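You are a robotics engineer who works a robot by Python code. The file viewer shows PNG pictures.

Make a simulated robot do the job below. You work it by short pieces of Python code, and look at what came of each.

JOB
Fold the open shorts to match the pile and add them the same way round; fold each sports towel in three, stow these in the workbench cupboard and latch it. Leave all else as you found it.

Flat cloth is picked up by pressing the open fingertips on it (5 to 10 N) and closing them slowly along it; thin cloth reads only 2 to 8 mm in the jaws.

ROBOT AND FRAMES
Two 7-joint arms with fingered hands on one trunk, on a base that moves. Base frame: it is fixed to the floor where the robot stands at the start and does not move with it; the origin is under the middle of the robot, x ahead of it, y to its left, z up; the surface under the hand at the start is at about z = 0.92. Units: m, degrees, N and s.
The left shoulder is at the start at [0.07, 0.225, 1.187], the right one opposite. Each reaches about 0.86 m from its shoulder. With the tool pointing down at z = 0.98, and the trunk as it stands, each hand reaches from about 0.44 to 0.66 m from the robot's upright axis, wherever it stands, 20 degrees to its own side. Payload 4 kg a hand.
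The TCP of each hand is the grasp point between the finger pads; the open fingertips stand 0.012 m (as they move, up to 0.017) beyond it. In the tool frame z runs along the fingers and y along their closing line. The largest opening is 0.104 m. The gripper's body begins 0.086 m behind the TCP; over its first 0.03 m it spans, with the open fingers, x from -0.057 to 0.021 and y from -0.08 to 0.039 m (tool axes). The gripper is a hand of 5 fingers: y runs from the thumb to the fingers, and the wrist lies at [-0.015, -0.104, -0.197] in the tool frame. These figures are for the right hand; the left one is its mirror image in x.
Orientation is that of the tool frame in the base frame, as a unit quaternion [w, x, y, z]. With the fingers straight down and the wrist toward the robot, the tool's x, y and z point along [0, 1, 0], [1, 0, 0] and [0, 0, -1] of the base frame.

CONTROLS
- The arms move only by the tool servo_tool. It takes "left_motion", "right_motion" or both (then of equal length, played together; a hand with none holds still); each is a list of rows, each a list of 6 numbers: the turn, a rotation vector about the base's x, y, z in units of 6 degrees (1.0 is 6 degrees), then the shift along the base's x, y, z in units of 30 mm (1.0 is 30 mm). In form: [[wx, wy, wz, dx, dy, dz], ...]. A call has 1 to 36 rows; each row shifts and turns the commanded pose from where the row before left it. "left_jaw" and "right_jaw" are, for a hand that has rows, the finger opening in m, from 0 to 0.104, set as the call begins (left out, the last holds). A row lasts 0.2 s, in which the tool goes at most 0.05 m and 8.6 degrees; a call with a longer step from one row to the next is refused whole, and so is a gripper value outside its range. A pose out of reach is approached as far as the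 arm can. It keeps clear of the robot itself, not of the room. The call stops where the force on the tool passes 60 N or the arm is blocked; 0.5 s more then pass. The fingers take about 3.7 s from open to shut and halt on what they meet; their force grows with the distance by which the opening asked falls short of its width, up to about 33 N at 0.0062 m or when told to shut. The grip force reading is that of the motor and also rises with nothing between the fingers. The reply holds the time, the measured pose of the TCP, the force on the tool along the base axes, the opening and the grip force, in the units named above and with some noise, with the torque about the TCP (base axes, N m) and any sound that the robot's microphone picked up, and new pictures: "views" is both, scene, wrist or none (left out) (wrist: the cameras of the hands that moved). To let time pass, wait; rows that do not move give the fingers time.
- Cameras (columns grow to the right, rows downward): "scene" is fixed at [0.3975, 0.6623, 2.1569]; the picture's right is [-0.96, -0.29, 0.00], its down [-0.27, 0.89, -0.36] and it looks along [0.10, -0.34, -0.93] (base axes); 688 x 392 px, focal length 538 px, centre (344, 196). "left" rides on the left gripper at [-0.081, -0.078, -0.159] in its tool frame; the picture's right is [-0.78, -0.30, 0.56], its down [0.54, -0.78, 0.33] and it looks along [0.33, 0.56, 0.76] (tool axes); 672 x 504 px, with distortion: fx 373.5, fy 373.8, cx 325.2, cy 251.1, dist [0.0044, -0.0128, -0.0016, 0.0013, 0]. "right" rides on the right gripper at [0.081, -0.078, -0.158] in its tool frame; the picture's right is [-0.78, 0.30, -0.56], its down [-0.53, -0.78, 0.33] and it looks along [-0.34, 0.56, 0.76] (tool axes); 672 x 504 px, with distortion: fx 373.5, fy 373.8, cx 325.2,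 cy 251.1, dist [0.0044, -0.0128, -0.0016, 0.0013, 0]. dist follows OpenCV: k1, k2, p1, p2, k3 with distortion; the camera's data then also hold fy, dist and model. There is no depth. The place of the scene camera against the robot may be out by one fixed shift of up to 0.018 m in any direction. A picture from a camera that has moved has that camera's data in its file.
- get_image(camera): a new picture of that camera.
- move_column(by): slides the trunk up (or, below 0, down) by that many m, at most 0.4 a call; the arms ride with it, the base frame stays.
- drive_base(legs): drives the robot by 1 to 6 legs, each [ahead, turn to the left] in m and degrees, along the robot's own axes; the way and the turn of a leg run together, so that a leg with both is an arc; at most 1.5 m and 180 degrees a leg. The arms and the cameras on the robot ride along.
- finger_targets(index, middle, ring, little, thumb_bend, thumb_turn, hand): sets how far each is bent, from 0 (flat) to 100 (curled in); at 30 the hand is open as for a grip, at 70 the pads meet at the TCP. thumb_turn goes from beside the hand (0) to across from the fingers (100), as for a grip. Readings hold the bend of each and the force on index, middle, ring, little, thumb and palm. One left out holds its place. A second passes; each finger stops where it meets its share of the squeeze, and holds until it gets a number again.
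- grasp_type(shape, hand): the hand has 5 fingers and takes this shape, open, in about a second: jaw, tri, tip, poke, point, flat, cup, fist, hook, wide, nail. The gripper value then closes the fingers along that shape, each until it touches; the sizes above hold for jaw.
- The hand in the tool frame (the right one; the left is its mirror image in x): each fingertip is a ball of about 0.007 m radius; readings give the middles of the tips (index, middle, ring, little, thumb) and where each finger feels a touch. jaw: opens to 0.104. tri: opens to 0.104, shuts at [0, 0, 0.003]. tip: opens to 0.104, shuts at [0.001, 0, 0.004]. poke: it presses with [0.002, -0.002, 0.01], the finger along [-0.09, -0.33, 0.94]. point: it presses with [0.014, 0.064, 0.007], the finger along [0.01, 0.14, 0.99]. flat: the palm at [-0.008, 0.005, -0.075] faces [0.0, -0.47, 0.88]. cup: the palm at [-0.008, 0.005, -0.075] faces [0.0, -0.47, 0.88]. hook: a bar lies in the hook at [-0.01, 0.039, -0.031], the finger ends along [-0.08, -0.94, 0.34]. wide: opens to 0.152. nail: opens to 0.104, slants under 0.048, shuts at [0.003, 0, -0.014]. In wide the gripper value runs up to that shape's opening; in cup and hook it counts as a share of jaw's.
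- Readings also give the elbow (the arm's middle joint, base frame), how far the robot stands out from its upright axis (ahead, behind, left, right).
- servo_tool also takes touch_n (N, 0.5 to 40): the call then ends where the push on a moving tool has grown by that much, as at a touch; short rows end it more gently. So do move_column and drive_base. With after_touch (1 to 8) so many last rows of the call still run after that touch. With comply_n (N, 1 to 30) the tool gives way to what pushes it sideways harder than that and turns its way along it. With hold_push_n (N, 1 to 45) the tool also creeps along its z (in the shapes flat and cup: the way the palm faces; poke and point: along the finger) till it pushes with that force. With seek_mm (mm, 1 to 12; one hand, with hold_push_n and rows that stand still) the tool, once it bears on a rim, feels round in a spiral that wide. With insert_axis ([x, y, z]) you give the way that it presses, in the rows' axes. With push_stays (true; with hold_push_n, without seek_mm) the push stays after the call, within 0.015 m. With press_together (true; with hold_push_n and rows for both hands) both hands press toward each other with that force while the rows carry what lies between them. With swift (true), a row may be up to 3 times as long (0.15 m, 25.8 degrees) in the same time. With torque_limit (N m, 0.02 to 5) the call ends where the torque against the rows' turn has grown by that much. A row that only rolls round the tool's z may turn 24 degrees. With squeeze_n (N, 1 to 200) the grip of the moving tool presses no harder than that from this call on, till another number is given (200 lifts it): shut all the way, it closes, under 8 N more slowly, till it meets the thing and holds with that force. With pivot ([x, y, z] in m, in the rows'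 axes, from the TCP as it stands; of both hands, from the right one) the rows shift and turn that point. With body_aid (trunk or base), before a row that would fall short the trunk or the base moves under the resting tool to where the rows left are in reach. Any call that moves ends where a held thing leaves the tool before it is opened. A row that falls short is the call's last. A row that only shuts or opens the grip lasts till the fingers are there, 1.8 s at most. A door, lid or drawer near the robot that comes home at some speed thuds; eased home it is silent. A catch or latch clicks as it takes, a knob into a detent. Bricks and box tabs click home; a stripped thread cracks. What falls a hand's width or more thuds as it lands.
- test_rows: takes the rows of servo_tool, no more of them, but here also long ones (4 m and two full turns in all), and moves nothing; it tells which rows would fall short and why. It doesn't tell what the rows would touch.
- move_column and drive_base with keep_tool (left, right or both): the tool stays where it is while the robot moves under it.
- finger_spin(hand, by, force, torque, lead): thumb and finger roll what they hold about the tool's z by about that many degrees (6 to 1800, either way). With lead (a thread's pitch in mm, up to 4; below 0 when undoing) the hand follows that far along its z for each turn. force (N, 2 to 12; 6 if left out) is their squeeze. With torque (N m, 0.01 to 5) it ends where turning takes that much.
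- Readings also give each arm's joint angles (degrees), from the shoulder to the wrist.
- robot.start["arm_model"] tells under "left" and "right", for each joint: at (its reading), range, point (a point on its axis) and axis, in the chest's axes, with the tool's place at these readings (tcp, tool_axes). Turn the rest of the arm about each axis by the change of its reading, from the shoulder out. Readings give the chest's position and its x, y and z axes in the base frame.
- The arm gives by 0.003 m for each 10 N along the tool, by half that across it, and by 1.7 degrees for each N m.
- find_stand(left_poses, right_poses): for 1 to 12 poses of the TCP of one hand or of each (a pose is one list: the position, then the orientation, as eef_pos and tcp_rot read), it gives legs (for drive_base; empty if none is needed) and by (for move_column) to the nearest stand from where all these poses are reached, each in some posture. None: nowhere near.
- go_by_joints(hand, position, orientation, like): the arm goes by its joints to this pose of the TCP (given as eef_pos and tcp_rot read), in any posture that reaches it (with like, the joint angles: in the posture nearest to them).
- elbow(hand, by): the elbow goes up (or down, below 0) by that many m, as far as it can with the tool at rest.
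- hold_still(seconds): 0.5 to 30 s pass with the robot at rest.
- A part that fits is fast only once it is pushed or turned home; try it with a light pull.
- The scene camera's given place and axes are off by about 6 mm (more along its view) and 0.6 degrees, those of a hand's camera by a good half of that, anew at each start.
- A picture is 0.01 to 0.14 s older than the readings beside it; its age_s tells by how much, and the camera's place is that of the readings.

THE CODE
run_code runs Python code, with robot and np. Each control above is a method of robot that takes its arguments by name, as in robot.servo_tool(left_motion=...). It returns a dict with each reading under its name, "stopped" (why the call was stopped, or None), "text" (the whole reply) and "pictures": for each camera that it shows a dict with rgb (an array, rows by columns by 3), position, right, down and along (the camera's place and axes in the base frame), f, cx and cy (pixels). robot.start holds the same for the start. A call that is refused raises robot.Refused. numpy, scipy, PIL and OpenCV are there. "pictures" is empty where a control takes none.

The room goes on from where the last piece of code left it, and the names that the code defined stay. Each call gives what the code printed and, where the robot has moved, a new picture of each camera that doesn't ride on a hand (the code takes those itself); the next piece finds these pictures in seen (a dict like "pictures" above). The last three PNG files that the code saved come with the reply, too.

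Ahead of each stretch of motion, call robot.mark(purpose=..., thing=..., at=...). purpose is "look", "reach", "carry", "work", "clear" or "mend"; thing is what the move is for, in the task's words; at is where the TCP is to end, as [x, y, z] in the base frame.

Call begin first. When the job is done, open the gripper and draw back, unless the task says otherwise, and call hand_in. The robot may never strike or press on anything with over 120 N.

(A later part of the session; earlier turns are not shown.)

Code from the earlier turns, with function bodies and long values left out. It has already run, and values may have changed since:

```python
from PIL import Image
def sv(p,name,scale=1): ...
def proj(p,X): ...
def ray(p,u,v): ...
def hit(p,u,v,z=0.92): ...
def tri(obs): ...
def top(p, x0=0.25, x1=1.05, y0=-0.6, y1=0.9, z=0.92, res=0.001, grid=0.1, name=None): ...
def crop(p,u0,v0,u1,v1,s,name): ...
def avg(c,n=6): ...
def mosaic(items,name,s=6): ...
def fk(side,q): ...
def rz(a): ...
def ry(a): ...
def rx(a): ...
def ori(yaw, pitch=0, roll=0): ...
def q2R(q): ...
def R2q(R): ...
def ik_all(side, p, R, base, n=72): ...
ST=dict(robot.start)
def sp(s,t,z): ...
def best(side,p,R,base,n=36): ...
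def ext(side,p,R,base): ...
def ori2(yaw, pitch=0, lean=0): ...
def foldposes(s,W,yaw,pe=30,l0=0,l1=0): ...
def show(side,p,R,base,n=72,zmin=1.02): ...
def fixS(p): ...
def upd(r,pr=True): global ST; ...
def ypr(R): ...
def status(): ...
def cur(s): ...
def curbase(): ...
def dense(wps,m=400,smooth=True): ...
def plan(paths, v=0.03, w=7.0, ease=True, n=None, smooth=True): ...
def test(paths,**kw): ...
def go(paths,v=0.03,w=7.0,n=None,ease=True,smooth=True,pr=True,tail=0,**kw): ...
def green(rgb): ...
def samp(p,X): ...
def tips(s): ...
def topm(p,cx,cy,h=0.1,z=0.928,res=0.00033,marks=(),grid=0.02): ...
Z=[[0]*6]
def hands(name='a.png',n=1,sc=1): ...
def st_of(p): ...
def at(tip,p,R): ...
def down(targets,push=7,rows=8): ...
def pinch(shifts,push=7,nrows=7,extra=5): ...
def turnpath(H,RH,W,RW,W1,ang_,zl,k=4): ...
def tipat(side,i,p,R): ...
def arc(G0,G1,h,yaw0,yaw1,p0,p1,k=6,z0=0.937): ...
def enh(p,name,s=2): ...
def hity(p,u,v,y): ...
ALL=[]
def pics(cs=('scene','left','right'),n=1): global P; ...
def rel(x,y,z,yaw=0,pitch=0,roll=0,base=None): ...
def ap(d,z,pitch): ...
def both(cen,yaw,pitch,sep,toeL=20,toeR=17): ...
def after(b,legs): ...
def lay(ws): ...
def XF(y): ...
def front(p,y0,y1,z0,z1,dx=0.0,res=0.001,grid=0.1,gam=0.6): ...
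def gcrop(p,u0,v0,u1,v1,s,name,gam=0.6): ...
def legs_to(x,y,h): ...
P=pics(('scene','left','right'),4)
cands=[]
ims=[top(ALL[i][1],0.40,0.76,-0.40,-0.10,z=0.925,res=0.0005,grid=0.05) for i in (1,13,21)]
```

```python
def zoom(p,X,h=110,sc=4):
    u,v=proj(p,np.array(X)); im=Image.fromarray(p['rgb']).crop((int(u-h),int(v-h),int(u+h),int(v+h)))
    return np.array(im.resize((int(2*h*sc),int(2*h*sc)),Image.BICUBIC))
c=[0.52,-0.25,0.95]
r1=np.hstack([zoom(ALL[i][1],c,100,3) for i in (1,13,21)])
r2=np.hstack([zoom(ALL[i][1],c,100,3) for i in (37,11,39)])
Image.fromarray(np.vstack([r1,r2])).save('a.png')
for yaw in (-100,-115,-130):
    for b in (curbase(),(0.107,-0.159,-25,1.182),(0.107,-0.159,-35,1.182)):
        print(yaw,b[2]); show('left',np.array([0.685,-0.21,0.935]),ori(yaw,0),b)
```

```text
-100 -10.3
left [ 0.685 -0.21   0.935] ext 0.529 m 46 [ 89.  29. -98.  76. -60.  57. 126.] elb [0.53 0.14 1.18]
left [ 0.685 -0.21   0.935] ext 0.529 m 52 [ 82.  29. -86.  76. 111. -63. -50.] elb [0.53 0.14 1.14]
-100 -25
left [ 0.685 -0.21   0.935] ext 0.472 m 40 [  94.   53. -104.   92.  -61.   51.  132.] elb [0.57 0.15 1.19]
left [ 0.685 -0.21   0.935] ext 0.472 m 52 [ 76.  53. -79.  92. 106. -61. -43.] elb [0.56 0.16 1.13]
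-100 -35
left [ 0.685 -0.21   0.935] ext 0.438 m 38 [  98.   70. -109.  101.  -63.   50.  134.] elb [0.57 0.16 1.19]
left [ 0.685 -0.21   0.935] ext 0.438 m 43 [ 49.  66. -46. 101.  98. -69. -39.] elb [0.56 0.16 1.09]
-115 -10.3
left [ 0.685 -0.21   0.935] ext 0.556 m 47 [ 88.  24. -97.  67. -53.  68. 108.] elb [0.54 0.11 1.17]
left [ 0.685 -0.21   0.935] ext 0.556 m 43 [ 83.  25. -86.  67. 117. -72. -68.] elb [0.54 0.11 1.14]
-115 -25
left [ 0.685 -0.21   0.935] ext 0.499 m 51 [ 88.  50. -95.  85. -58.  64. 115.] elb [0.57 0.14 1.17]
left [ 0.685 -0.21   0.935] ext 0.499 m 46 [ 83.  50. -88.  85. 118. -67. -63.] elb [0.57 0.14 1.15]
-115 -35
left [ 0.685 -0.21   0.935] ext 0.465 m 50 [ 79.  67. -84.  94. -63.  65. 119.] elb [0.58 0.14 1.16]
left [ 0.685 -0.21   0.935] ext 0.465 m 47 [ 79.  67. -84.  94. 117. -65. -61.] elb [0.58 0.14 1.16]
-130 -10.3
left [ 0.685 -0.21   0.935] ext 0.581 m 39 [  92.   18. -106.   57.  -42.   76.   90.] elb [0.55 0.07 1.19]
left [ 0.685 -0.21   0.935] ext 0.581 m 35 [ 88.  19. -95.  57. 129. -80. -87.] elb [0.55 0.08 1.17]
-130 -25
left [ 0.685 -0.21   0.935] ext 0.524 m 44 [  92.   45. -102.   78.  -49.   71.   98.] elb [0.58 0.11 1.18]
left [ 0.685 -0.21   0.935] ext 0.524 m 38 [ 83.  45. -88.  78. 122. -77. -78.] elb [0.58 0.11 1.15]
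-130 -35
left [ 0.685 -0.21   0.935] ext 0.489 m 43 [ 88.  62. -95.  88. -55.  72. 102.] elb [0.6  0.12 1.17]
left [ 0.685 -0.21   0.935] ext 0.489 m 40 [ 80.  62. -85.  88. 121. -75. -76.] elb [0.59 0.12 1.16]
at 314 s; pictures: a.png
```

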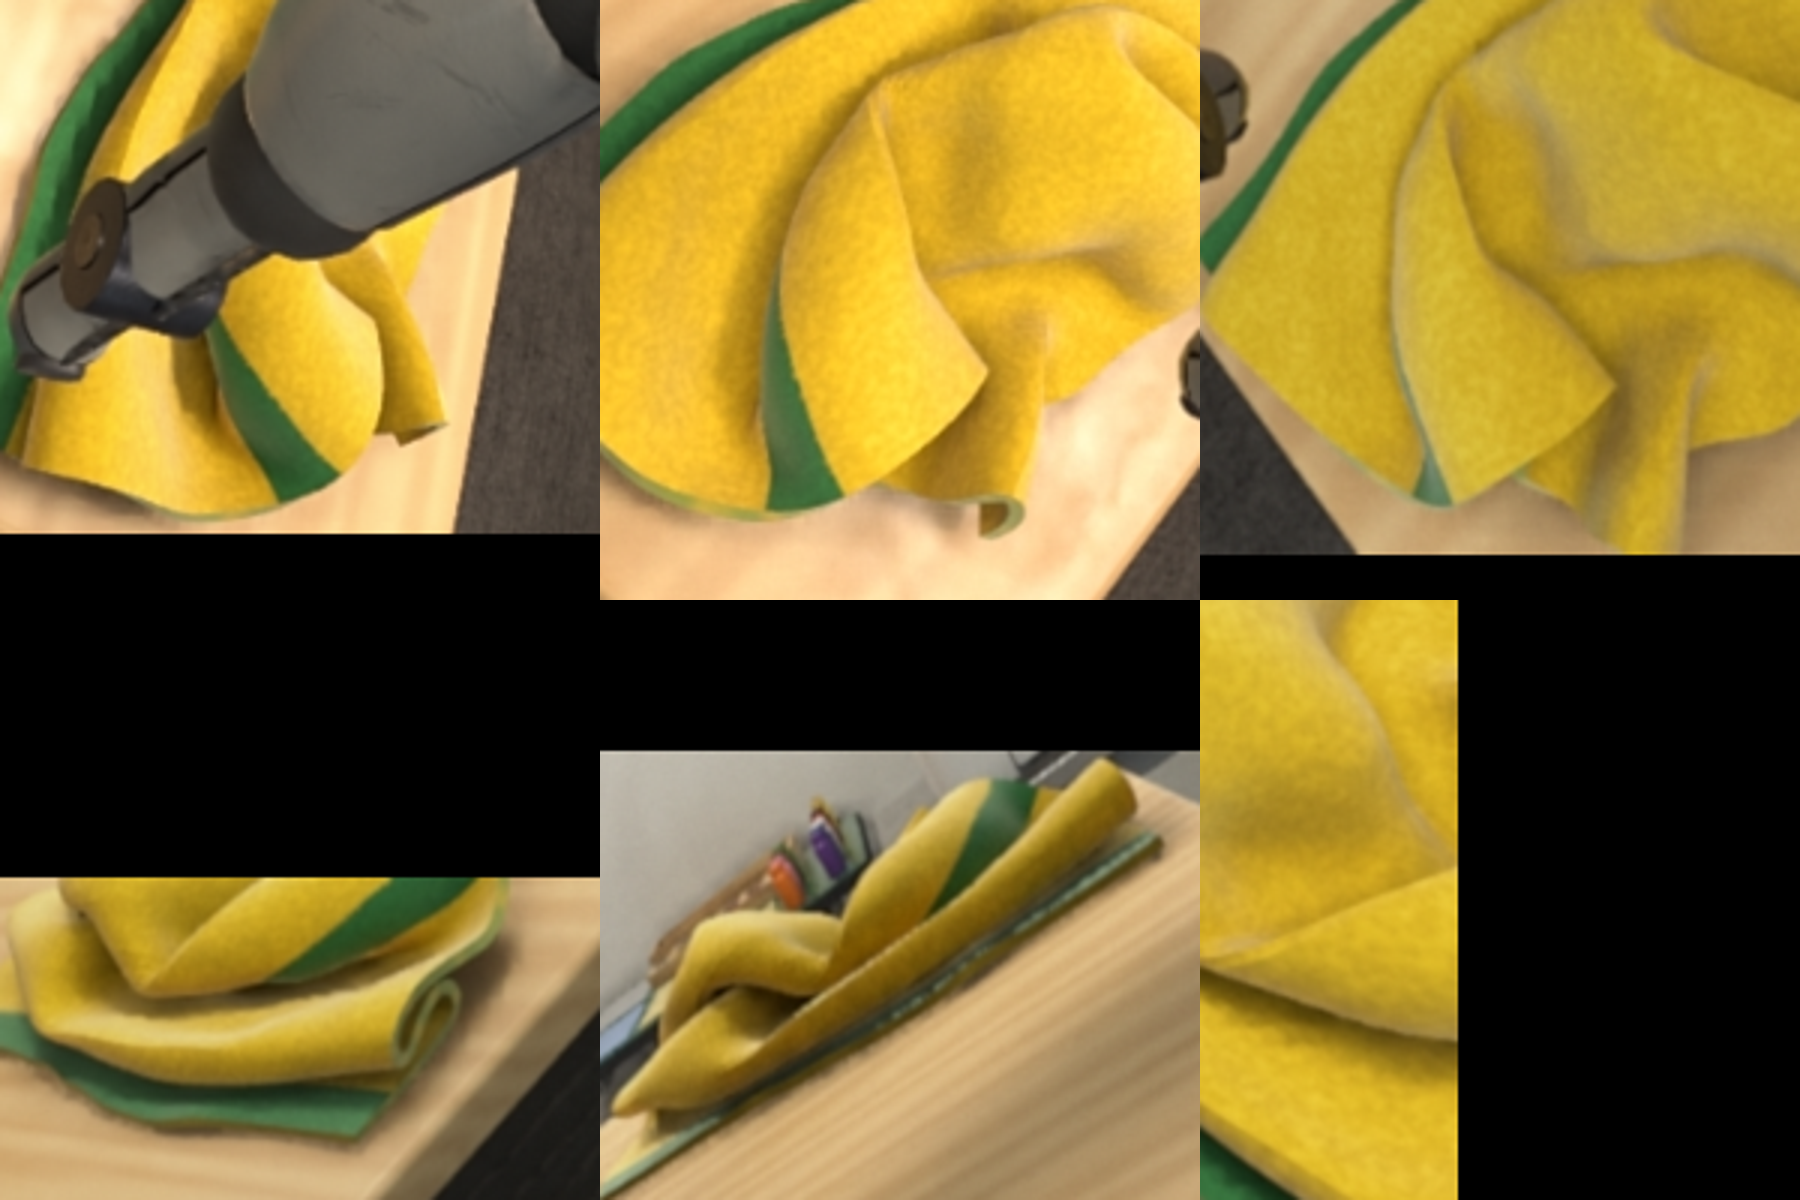

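```python
print([k for k in robot.start.keys()])
print(robot.start['text'][:1500])
psi=-128; u=rz(psi)@[1,0,0]; A=np.array([0.699,-0.194,0.925])
F=A+0.042*u
hov=(np.array([*(F-0.040*u)[:2],0.99]),ori(psi,4))
r=test({'left':[((0.69,-0.17,1.07),ori(-85,6)),hov]})
for z,pt in ((1.30,10),(1.30,30),(1.30,45),(1.38,45)):
    show('left',np.array([0.60,-0.05,z]),ori(-20,pt),curbase())
for rl in (90,70,50):
    print(rl); show('right',np.array([0.60,-0.13,1.07]),ori(0,0,rl),curbase(),zmin=0.9)
```

```text
['stopped', 'text', 'time', 'left_eef_pos', 'left_tcp_rot', 'left_contact_force', 'left_ft_torque', 'left_opening', 'left_finger_force', 'left_shape', 'left_bend', 'left_finger forces', 'left_fingertips', 'left_joint angles', 'left_elbow', 'right_eef_pos', 'right_tcp_rot', 'right_contact_force', 'right_ft_torque', 'right_opening', 'right_finger_force', 'right_shape', 'right_bend', 'right_finger forces', 'right_fingertips', 'right_joint angles', 'right_elbow', 'trunk travel left (down, up)', 'robot x, y, heading', 'stands out', 'chest position', 'chest axes', 'pictures', 'arm_model']
time: 0.0
left_eef_pos: [0.5063, 0.311, 1.1434]
left_tcp_rot: [0.0, 0.707, 0.707, 0.0]
left_contact_force: [0.0, 0.0, 0.0]
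left_ft_torque: [0.0, 0.0, 0.0]
left_opening: 0.1036
left_finger_force: 0.1
left_shape: jaw
left_bend: [30.0, 30.0, 30.0, 30.0, 30.0, 97.0]
left_finger forces: [0.0, 0.0, 0.0, 0.0, 0.0, 0.0]
left_fingertips: [[-0.0058, 0.0583, 0.0022], [0.0102, 0.0586, 0.0042], [0.0276, 0.0596, -0.0002], [0.0435, 0.0571, -0.0197], [-0.0003, -0.059, 0.0023]]
left_joint angles: [76.9, 63.6, -43.4, 114.7, 71.6, -97.9, 41.1]
left_elbow: [0.228, 0.514, 1.165]
right_eef_pos: [0.52, -0.0985, 1.1089]
right_tcp_rot: [-0.001, 0.707, 0.707, -0.001]
right_contact_force: [0.0, 0.0, 0.0]
right_ft_torque: [0.0, 0.0, 0.0]
right_opening: 0.1036
right_finger_force: 0.0
right_shape: jaw
right_bend: [30.0, 30.0, 30.0, 30.0, 30.0, 97.0]
right_finger forces: [0.0, 0.1, 0.1, 0.0, 0.0, 0.0]
right_fingertips: [[0.0057, 0.0576, 0.0032], [-0.0106, 0.0588, 0.0041], [-0.0278, 0.0586, 0.0002], [-0.043, 0.0567, -0.019], [-0.0001, -0.0594, 0.0023]]
right_joint angles: [88.7, 34.0, -65.8, 114.1, -118.6, 102.5, -109.8]
right_elbow: [0.354, -0.394, 1.188]
trunk travel left (down, up): [-0.682, 0.258]
robot x, y, heading: [-0.0005, -0.0032, -0.1]
stands out: [0.6, 0.27, 0.59, 0.47]
chest position: [0.0002, 0.0001, 1.1868]
chest axes: [[1.0, 0.0, -0.0002], [0.0, 1.0, -0.0001], [0.0002, 0.0001, 1.0]]
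16 rows: every row is in reach
left fingertips at the last pose, as now bent (base frame): [[0.681, -0.209, 0.987], [0.694, -0.219, 0.987], [0.708, -0.23, 0.991], [0.717, -0.24, 1.003], [0.712, -0.179, 0.985]]
left [ 0.6  -0.05  1.3 ] ext 0.395 m 30 [ 140.   54.  -92.  111.  -84.   84. -130.] elb [0.39 0.28 1.34]
left [ 0.6  -0.05  1.3 ] ext 0.395 m 30 [140.  54. -92. 111.  96. -84.  50.] elb [0.39 0.28 1.34]
left [ 0.6  -0.05  1.3 ] ext 0.318 m 16 [  96.   53.  -40.  128. -113.   98. -127.] elb [0.46 0.26 1.22]
left [ 0.6  -0.05  1.3 ] ext 0.318 m 16 [ 96.  53. -40. 128.  67. -98.  53.] elb [0.46 0.26 1.22]
left [ 0.6  -0.05  1.3 ] ext 0.263 m 5 [  72.   36.  -13.  139. -137.  107. -140.] elb [0.51 0.19 1.12]
left [ 0.6  -0.05  1.3 ] ext 0.263 m 5 [  72.   36.  -13.  139.   43. -107.   40.] elb [0.51 0.19 1.12]
left [ 0.6  -0.05  1.38] ext 0.324 m 18 [  99.   50.  -35.  126. -121.   95. -130.] elb [0.47 0.25 1.23]
left [ 0.6  -0.05  1.38] ext 0.324 m 18 [ 99.  50. -35. 126.  59. -95.  50.] elb [0.47 0.25 1.23]
90
right [ 0.6  -0.13  1.07] ext 0.387 m 31 [  91.   31. -115.  113.  125.   30.   50.] elb [ 0.4  -0.6   1.18]
right [ 0.6  -0.13  1.07] ext 0.387 m 31 [  91.   31. -115.  113.  -55.  -30. -130.] elb [ 0.4  -0.6   1.18]
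70
right [ 0.6  -0.13  1.07] ext 0.372 m 28 [  57.   29.  -63.  116. -136.   38.  -80.] elb [ 0.36 -0.58  1.03]
right [ 0.6  -0.13  1.07] ext 0.372 m 28 [ 80.  34. -90. 116.  27. -25. 135.] elb [ 0.38 -0.61  1.14]
50
right [ 0.6  -0.13  1.07] ext 0.374 m 28 [ 106.   27. -107.  116. -135.   32.  -52.] elb [ 0.4  -0.58  1.26]
right [ 0.6  -0.13  1.07] ext 0.374 m 28 [ 114.   24. -116.  116.   39.  -26.  142.] elb [ 0.39 -0.56  1.3 ]
at 314 s; pictures: scene
```

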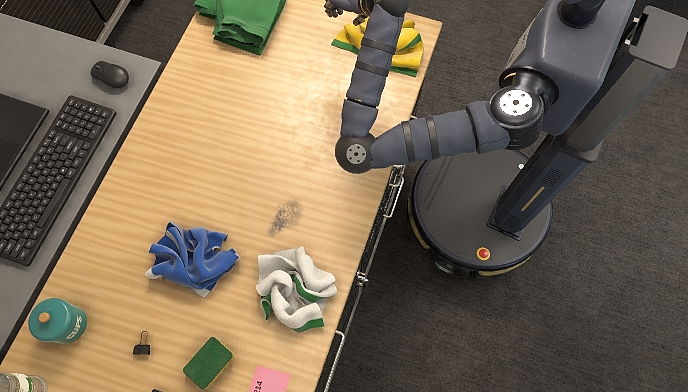

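```python
robot.mark(purpose='reach',thing='yellow sports towel, far corner',at=[0.695,-0.196,0.935])
r=go({'left':[((0.69,-0.17,1.07),ori(-85,6)),hov]},left_jaw=0.065)
hands('a.png',3)
T=tips('left'); print(T)
im=[topm(P[c],0.68,-0.21,h=0.08,z=0.926,res=0.00025,marks=[t[:2] for t in T]) for c in ('left','right')]
Image.fromarray(np.hstack(im)).save('b.png')
```

```text
t 317.8 stopped: None base [0.107, -0.1591, -10.3] chest z 1.1821
  left [0.6978, -0.196, 0.9897] z=[-0.04 -0.06 -1.  ] y=[-0.61 -0.79  0.07] F [-1.0, 1.0, 2.0] open 0.0634 gf 0.1 ff [0.0, 0.1, 0.0, 0.1, 0.1, 0.0] q [74, 15, -51, 54, 98, -102, -79] elb [0.537, 0.063, 1.103]
  right [0.6012, -0.4758, 1.1201] z=[ 0.17  0.06 -0.98] y=[0.93 0.33 0.18] F [-1.0, -0.8, 1.5] open 0.0294 gf 0.0 ff [0.0, 0.0, 0.0, 0.0, 0.0, 0.0] q [76, 60, -50, 113, 78, -73, 20] elb [0.257, -0.701, 1.151]
[[ 0.6687 -0.2235  0.9886]
 [ 0.6819 -0.2336  0.9885]
 [ 0.6957 -0.2442  0.9914]
 [ 0.7052 -0.2544  1.0042]
 [ 0.7234 -0.1642  0.9832]]
at 318 s; pictures: scene, a.png, b.png
```

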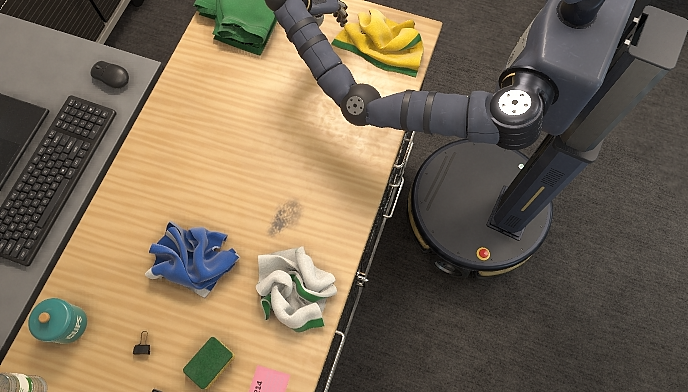

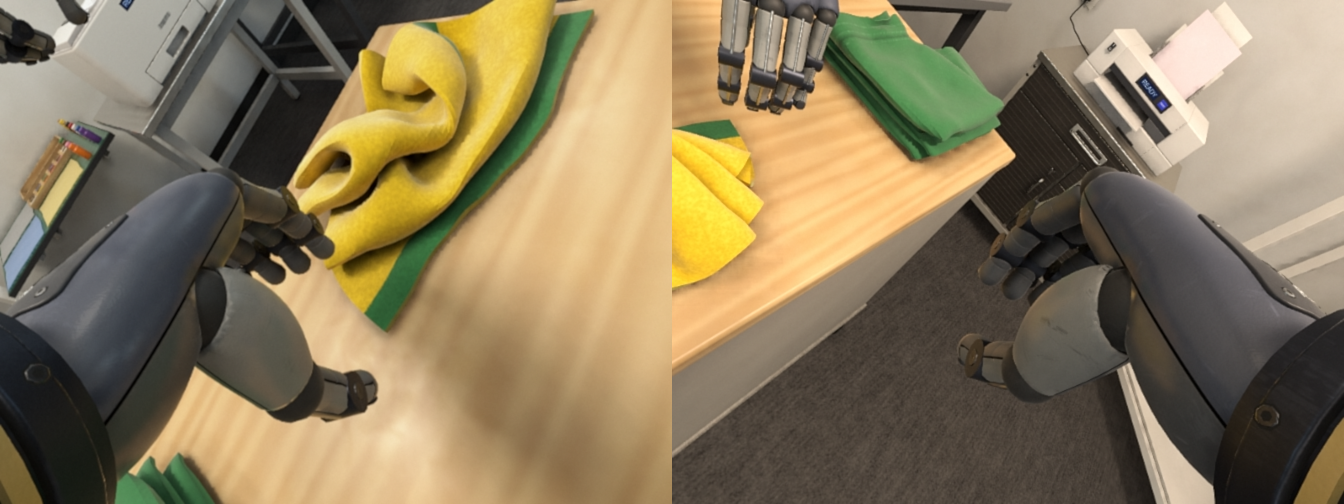

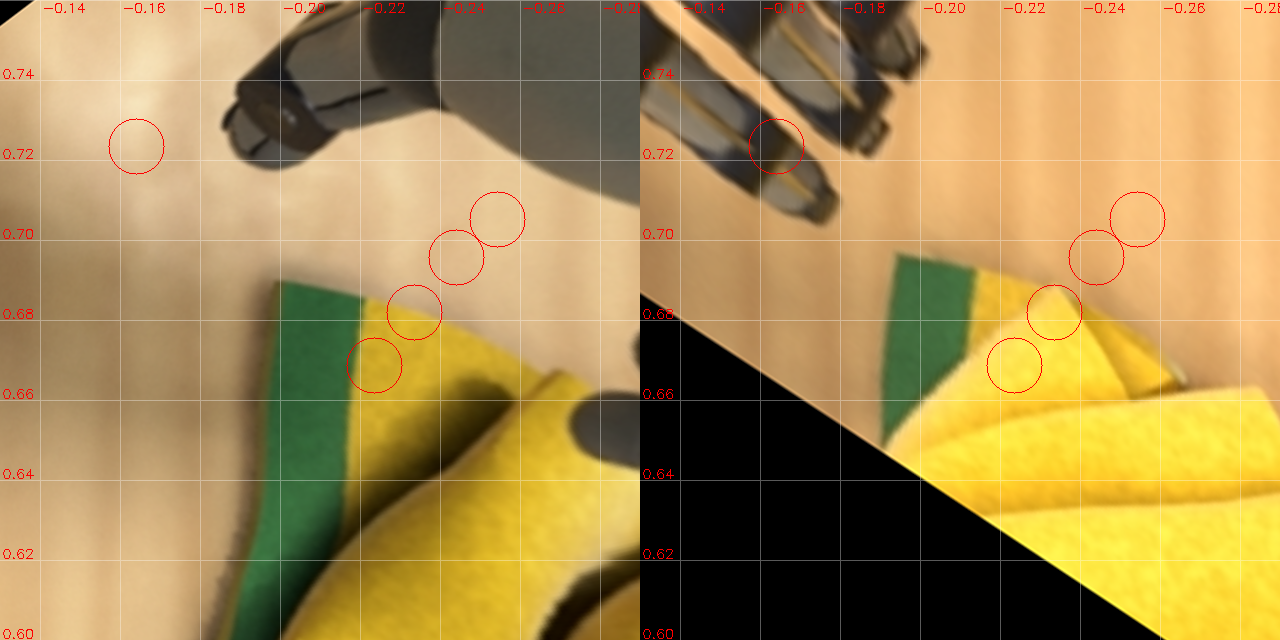

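```python
def o(p,x,y,z=0.926): return (p,*proj(p,np.array([x,y,z])))
print(tri([o(P['left'],0.6897,-0.2),o(P['right'],0.6965,-0.194),o(ALL[21][1],0.698,-0.196,0.925),o(ALL[13][1],0.698,-0.193,0.925),o(ALL[1][1],0.701,-0.194,0.925)]))
print(tri([o(P['left'],0.668,-0.2695),o(P['right'],0.689,-0.234),o(ALL[21][1],0.682,-0.245,0.925),o(ALL[13][1],0.693,-0.248,0.925)]))
im=[topm(P[c],0.68,-0.21,h=0.08,z=0.943,res=0.00025,marks=[t[:2] for t in T]) for c in ('left','right')]
Image.fromarray(np.hstack(im)).save('b.png')
```

```text
(array([ 0.6944136 , -0.19509355,  0.93009357]), [0.005220682976416597, 0.0014770787741058527, 0.0034128243307383764, 0.0018426440365469131, 0.0046502784028142445])
(array([ 0.67351231, -0.24783503,  0.95060604]), [0.003339207739899888, 0.000664797577985301, 0.003430170561723051, 0.0026471896002987806])
at 318 s; pictures: b.png
```

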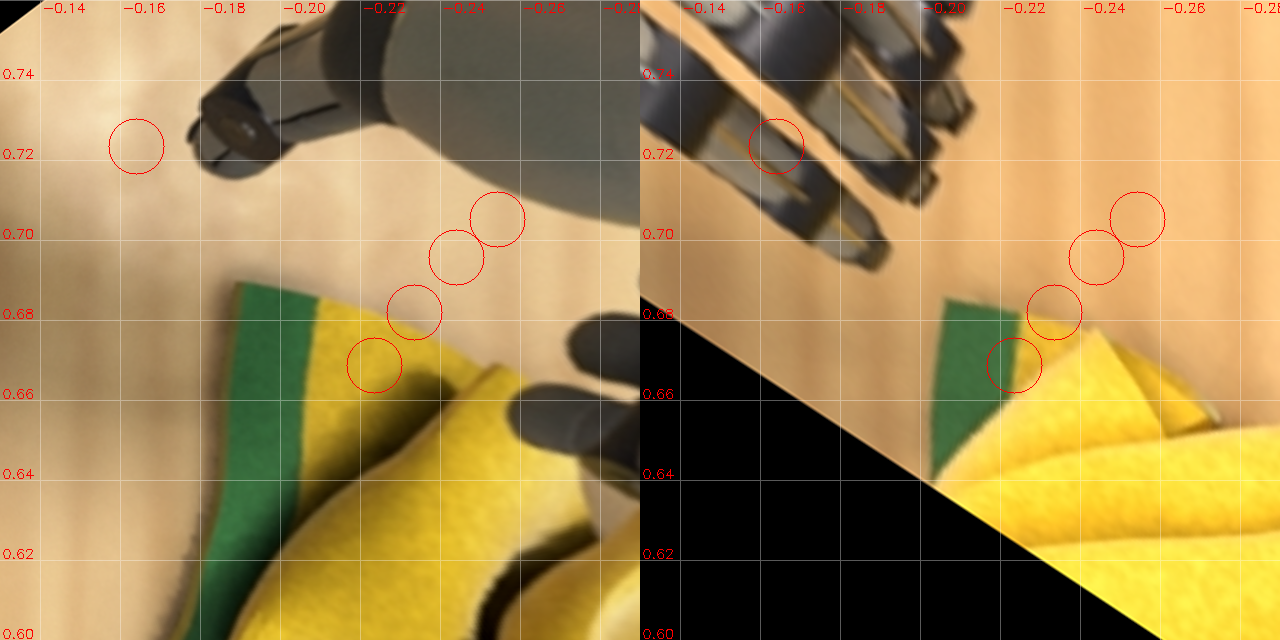

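```python
Rl=ori(psi,4)
go({'left':[((0.693,-0.192,0.958),Rl),((0.688,-0.198,0.942),Rl)]},v=0.02,pr=False)
upd(robot.servo_tool(left_motion=Z*8,hold_push_n=7))
print(tips('left'))
hands('a.png',2)
```

```text
t 321.0 stopped: None base [0.107, -0.1591, -10.3] chest z 1.1826
  left [0.6876, -0.1986, 0.9337] z=[-0.03 -0.04 -1.  ] y=[-0.61 -0.79  0.06] F [0.9, 2.0, 8.2] open 0.0677 gf 0.0 ff [0.0, 0.0, 0.1, 0.1, 7.6, 0.0] q [68, 16, -54, 57, 96, -97, -81] elb [0.528, 0.07, 1.075]
  right [0.6005, -0.4759, 1.1203] z=[ 0.17  0.06 -0.98] y=[0.93 0.33 0.18] F [-1.0, -0.8, 1.3] open 0.0294 gf 0.0 ff [0.0, 0.0, 0.0, 0.0, 0.1, 0.0] q [76, 60, -50, 113, 78, -73, 20] elb [0.256, -0.701, 1.151]
[[ 0.6585 -0.2261  0.932 ]
 [ 0.6717 -0.2362  0.9319]
 [ 0.6855 -0.2468  0.9347]
 [ 0.6949 -0.2572  0.9474]
 [ 0.7133 -0.1667  0.9278]]
at 321 s; pictures: scene, a.png
```

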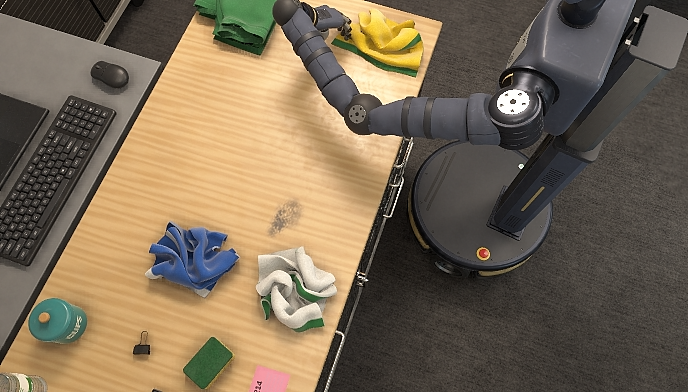

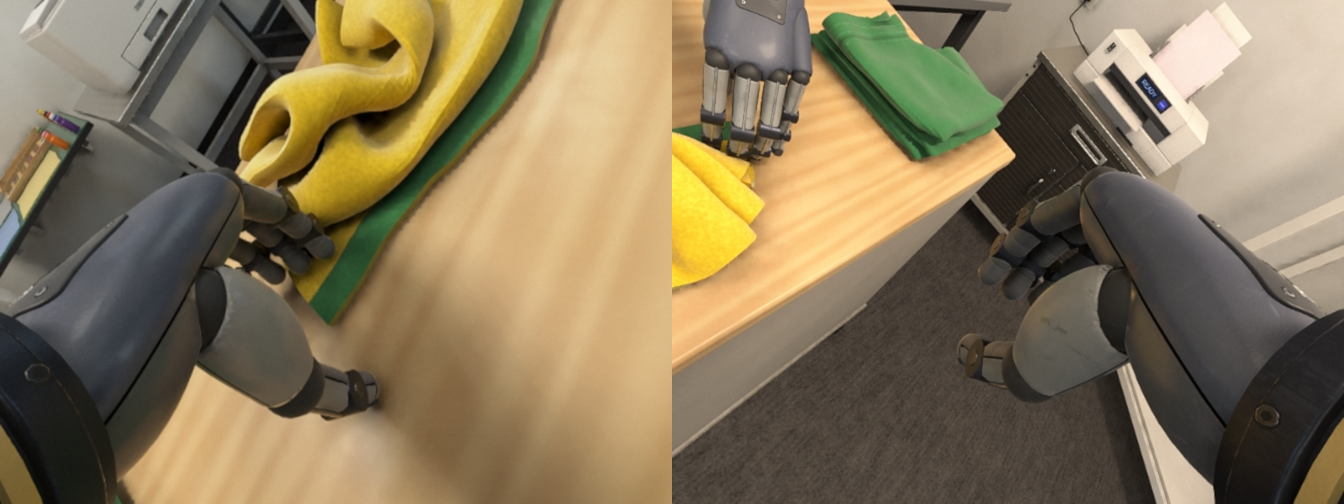

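```python
pinch({'left':(0.032*u)[:2]},push=7,nrows=12,extra=5)
print(tips('left'))
hands('a.png',2)
crop(P['left'],200,180,440,400,4,'b.png') if False else Image.fromarray(P['left']['rgb'][180:400,200:440]).resize((960,880),Image.BICUBIC).save('b.png')
```

```text
t 324.8 stopped: None base [0.107, -0.1591, -10.3] chest z 1.1825
  left [0.6688, -0.223, 0.9309] z=[-0.04 -0.05 -1.  ] y=[-0.61 -0.79  0.07] F [0.8, 1.4, 4.7] open 0.0007 gf 33.3 ff [0.1, 0.1, 0.0, 0.0, 0.0, 0.0] q [67, 15, -54, 60, 96, -95, -77] elb [0.525, 0.062, 1.066]
  right [0.6009, -0.4755, 1.1204] z=[ 0.17  0.06 -0.98] y=[0.93 0.33 0.18] F [-1.0, -0.8, 1.4] open 0.0294 gf 0.1 ff [0.0, 0.0, 0.0, 0.0, 0.0, 0.0] q [76, 60, -50, 113, 78, -73, 20] elb [0.256, -0.701, 1.151]
[[ 0.6677 -0.2162  0.9292]
 [ 0.6832 -0.2201  0.9316]
 [ 0.6902 -0.2399  0.9304]
 [ 0.702  -0.248   0.9441]
 [ 0.6789 -0.2093  0.9293]]
at 325 s; pictures: scene, a.png, b.png
```

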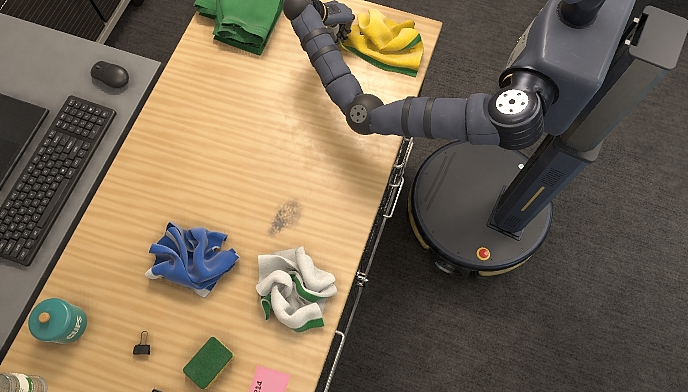

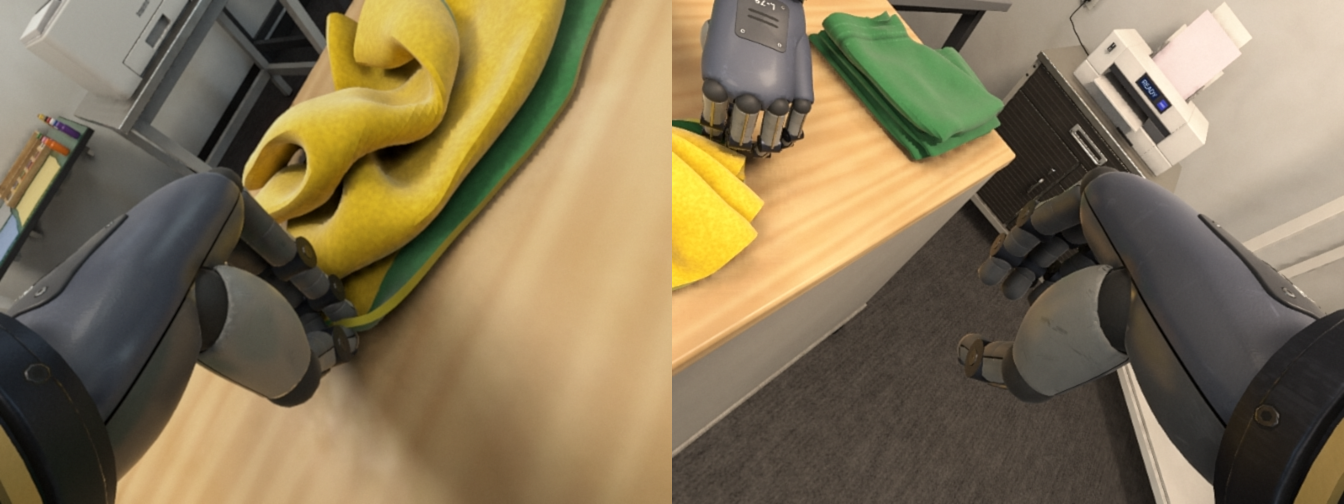

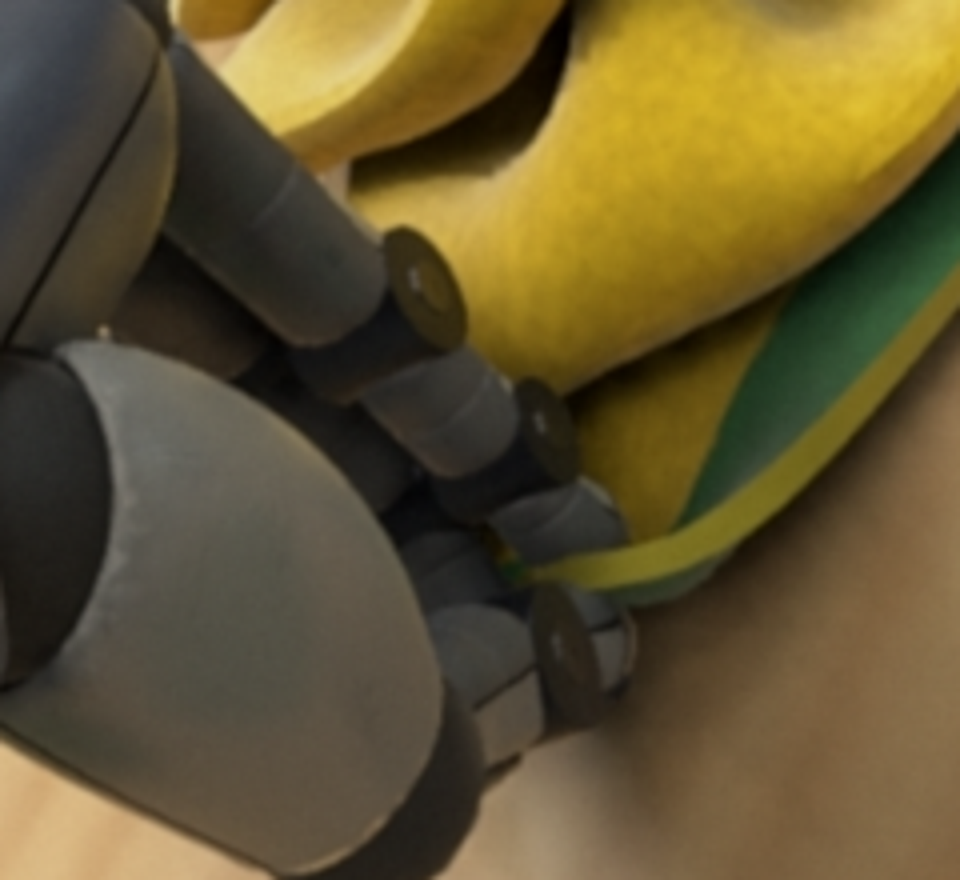

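```python
robot.mark(purpose='work',thing='yellow sports towel, lift by its corner to unfold',at=[0.62,-0.03,1.30])
r=go({'left':[((0.672,-0.215,0.97),ori(-126,4)),((0.66,-0.15,1.08),ori(-95,4))]},v=0.02)
hands('a.png',2)
```

```text
t 327.5 stopped: None base [0.107, -0.1591, -10.3] chest z 1.1826
  left [0.6594, -0.1503, 1.0774] z=[-0.01 -0.07 -1.  ] y=[-0.09 -0.99  0.07] F [-0.7, 0.3, -1.9] open 0.0 gf 33.2 ff [0.0, 0.0, 0.0, 0.0, 0.0, 0.0] q [71, 33, -44, 89, 96, -90, -34] elb [0.514, 0.166, 1.102]
  right [0.6013, -0.4758, 1.1201] z=[ 0.17  0.06 -0.98] y=[0.93 0.33 0.18] F [-1.5, -1.4, 1.8] open 0.0294 gf 0.1 ff [0.0, 0.0, 0.0, 0.0, 0.0, 0.1] q [76, 60, -50, 113, 78, -73, 20] elb [0.256, -0.701, 1.151]
at 328 s; pictures: scene, a.png
```

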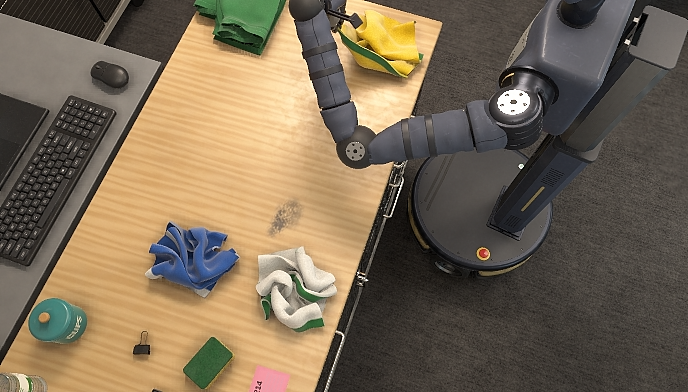

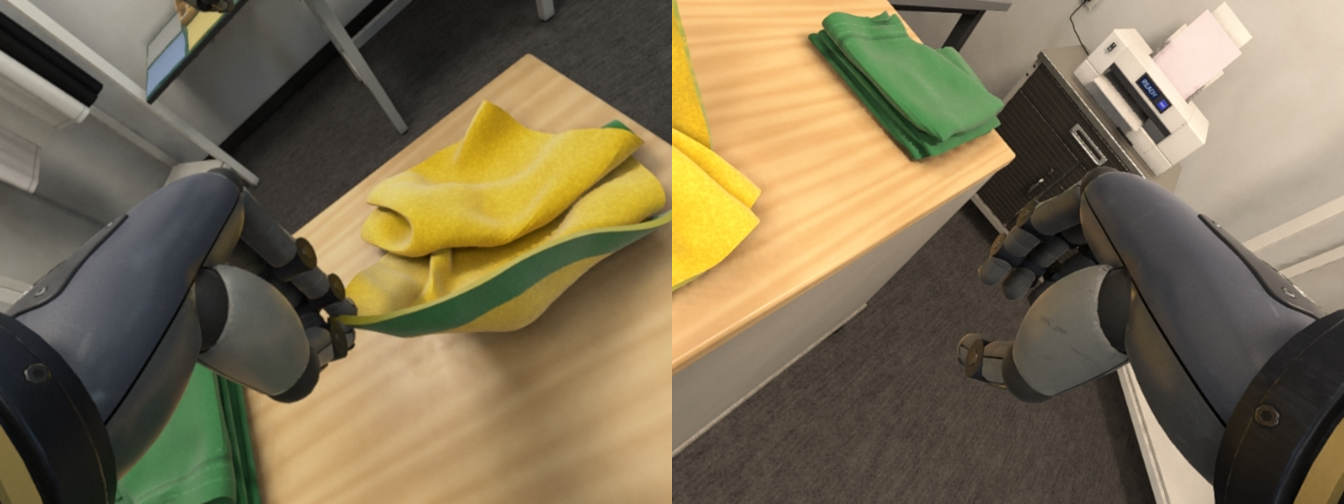

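```python
def sh2(side,p,R,base):
    r=[x for x in ik_all(side,np.array(p,float),R,base,48) if x[2][2]>1.0 and x[1][5]<0]
    e=ext(side,np.array(p,float),R,base)
    if not r: return 'none e%.2f'%e
    b=max(r,key=lambda x:x[0]); return 'm%2.0f e%.2f'%(b[0],e)
seq=[('left',(0.60,-0.08,1.48),ori(-25,20)),('right',(0.58,-0.17,1.25),ori(0,10,40)),
('left',(0.48,-0.085,1.45),ori(-25,20)),('right',(0.48,-0.315,1.45),ori(20,20)),
('left',(0.80,-0.085,1.10),ori(-25,10)),('right',(0.80,-0.315,1.10),ori(20,10)),
('left',(0.63,-0.085,0.945),ori(-25,45)),('right',(0.63,-0.315,0.945),ori(20,45)),
('left',(0.48,-0.085,0.935),ori(-25,2)),('right',(0.48,-0.315,0.935),ori(20,2)),
('left',(0.80,-0.085,0.955),ori(-25,-15)),('right',(0.80,-0.315,0.955),ori(20,-15))]
bs=[(0.107,-0.159,-10.3,1.18),(0.107,-0.159,-10.3,1.28),(0.107,-0.159,-10.3,1.36),(0.07,-0.2,-2,1.18),(0.07,-0.2,-2,1.28)]
for s,p,R in seq: print(s[0],p,' | '.join(sh2(s,p,R,b) for b in bs))
```

```text
l (0.6, -0.08, 1.48) m24 e0.51 | m29 e0.43 | m26 e0.36 | m30 e0.55 | m37 e0.47
r (0.58, -0.17, 1.25) m29 e0.38 | m20 e0.34 | m17 e0.32 | m32 e0.39 | m23 e0.35
l (0.48, -0.085, 1.45) m16 e0.44 | m20 e0.35 | m 7 e0.27 | m25 e0.46 | m28 e0.37
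r (0.48, -0.315, 1.45) m28 e0.46 | m28 e0.37 | m14 e0.31 | m23 e0.47 | m29 e0.38
l (0.8, -0.085, 1.1) m54 e0.48 | m51 e0.47 | m53 e0.48 | m55 e0.54 | m57 e0.54
r (0.8, -0.315, 1.1) m45 e0.55 | m46 e0.54 | m45 e0.55 | m48 e0.56 | m49 e0.55
l (0.63, -0.085, 0.945) m 9 e0.28 | m24 e0.35 | m38 e0.42 | m21 e0.34 | m34 e0.40
r (0.63, -0.315, 0.945) m22 e0.34 | m35 e0.40 | m48 e0.46 | m22 e0.35 | m35 e0.41
l (0.48, -0.085, 0.935) none e0.19 | m 1 e0.24 | m12 e0.30 | m 2 e0.25 | m10 e0.29
r (0.48, -0.315, 0.935) m 3 e0.25 | m10 e0.29 | m20 e0.34 | m 5 e0.26 | m12 e0.30
l (0.8, -0.085, 0.955) m48 e0.55 | m54 e0.56 | m50 e0.59 | m36 e0.62 | m29 e0.63
r (0.8, -0.315, 0.955) m25 e0.62 | m21 e0.63 | none e0.65 | m25 e0.63 | none e0.64
at 328 s; pictures: none, as the robot has not moved
```

```python
robot.mark(purpose='work',thing='yellow sports towel, lift by its corner to unfold',at=[0.60,-0.09,1.47])
upd(robot.move_column(by=0.10))
pth={'left':[((0.63,-0.13,1.33),ori(-62,10)),((0.60,-0.09,1.47),ori(-25,18))]}
r=test(pth,v=0.025)
if 'every row' in r['text'] and ST['left_finger_force']>25: go(pth,v=0.025,tail=3)
hands('a.png',2)
```

```text
t 329.5 stopped: None base [0.107, -0.1591, -10.3] chest z 1.2825
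  left [0.6602, -0.1505, 1.1767] z=[-0.01 -0.07 -1.  ] y=[-0.09 -0.99  0.07] F [-0.8, 1.1, 0.9] open 0.0 gf 33.0 ff [0.0, 0.0, 0.0, 0.0, 0.0, 0.1] q [71, 34, -44, 89, 96, -90, -34] elb [0.514, 0.167, 1.203]
  right [0.6015, -0.4758, 1.2196] z=[ 0.17  0.06 -0.98] y=[0.93 0.33 0.18] F [0.0, 0.1, 2.0] open 0.0294 gf 0.1 ff [0.1, 0.0, 0.0, 0.0, 0.1, 0.0] q [76, 60, -51, 113, 78, -73, 20] elb [0.256, -0.702, 1.251]
15 rows: every row is in reach
left fingertips at the last pose, as now bent (base frame): [[0.594, -0.094, 1.468], [0.595, -0.077, 1.469], [0.611, -0.065, 1.471], [0.615, -0.051, 1.483], [0.588, -0.085, 1.466]]
t 334.0 stopped: None base [0.107, -0.1591, -10.3] chest z 1.2824
  left [0.5996, -0.0897, 1.4712] z=[ 0.28 -0.13 -0.95] y=[ 0.86 -0.4   0.31] F [-1.0, -0.1, -2.1] open 0.0 gf 33.2 ff [0.0, 0.0, 0.0, 0.1, 0.1, 0.0] q [116, 42, -52, 104, 80, -102, 46] elb [0.475, 0.211, 1.406]
  right [0.6014, -0.4757, 1.22] z=[ 0.17  0.06 -0.98] y=[0.93 0.33 0.18] F [-0.8, 0.2, 1.4] open 0.0294 gf 0.2 ff [0.0, 0.1, 0.0, 0.0, 0.1, 0.1] q [76, 60, -51, 113, 78, -73, 20] elb [0.256, -0.701, 1.251]
at 338 s; pictures: scene, a.png
```

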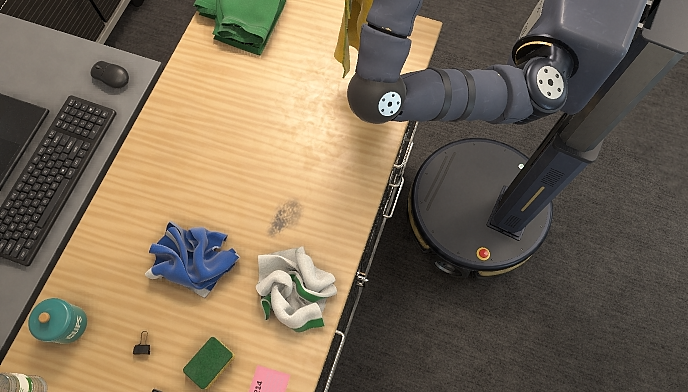

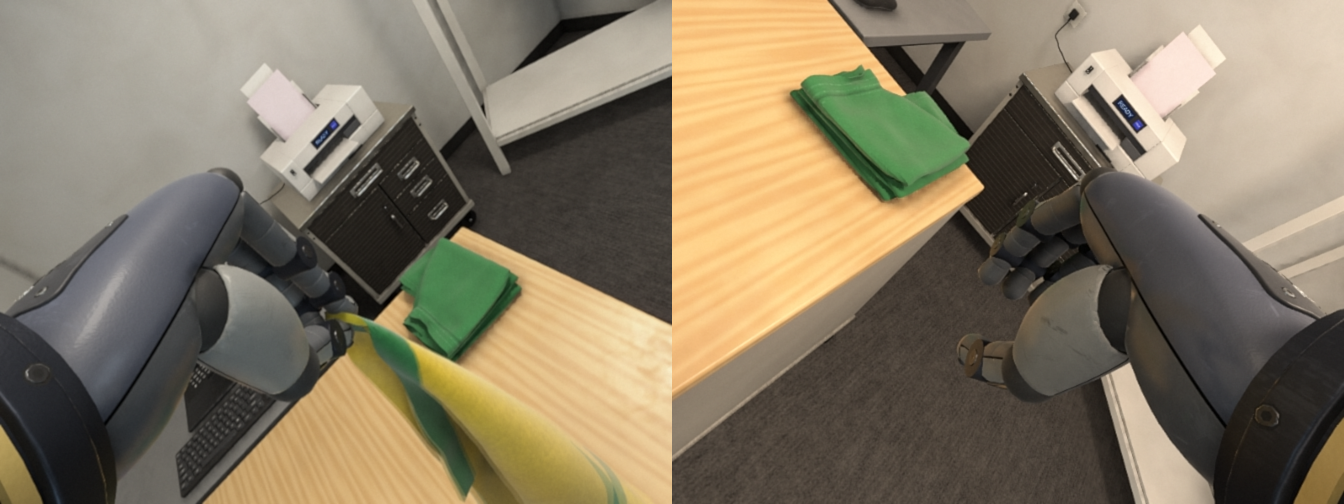

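```python
P=pics(('scene','left','right'),4)
Image.fromarray(P['scene']['rgb'][0:130,290:450]).resize((1120,910),Image.BICUBIC).save('b.png')
Image.fromarray(P['left']['rgb'][280:504,300:672]).resize((1488,896),Image.BICUBIC).save('a.png')
def at_dist(p,u,v,A,L):
    d=ray(p,u,v); oc=p['position']-A; b=oc@d; t=-b+np.sqrt(b*b-(oc@oc-L*L)); return p['position']+t*d
A=tips('left')[[0,4]].mean(0); print(A,P['left']['position'])
for L in (0.21,0.23,0.25): print(at_dist(P['left'],465,500,A,L))
for z in (0.92,1.0,1.1,1.2): print(z,hit(P['scene'],344,78,z),hit(P['scene'],335,57,z))
```

```text
[ 0.59215 -0.0887   1.4676 ] [ 0.4517 -0.1097  1.5976]
[ 0.58062384 -0.04196699  1.26319067]
[ 0.58829047 -0.03793916  1.24330457]
[ 0.59585123 -0.03396694  1.22369306]
0.92 [ 0.63571191 -0.1054745   0.92      ] [ 0.6787674  -0.16270026  0.92      ]
1.0 [ 0.62036956 -0.05484635  1.        ] [ 0.66064032 -0.10837087  1.        ]
1.1 [0.60119163 0.00843884 1.1       ] [ 0.63798146 -0.04045914  1.1       ]
1.2 [0.58201369 0.07172403 1.2       ] [0.6153226 0.0274526 1.2      ]
at 344 s; pictures: b.png, a.png
```

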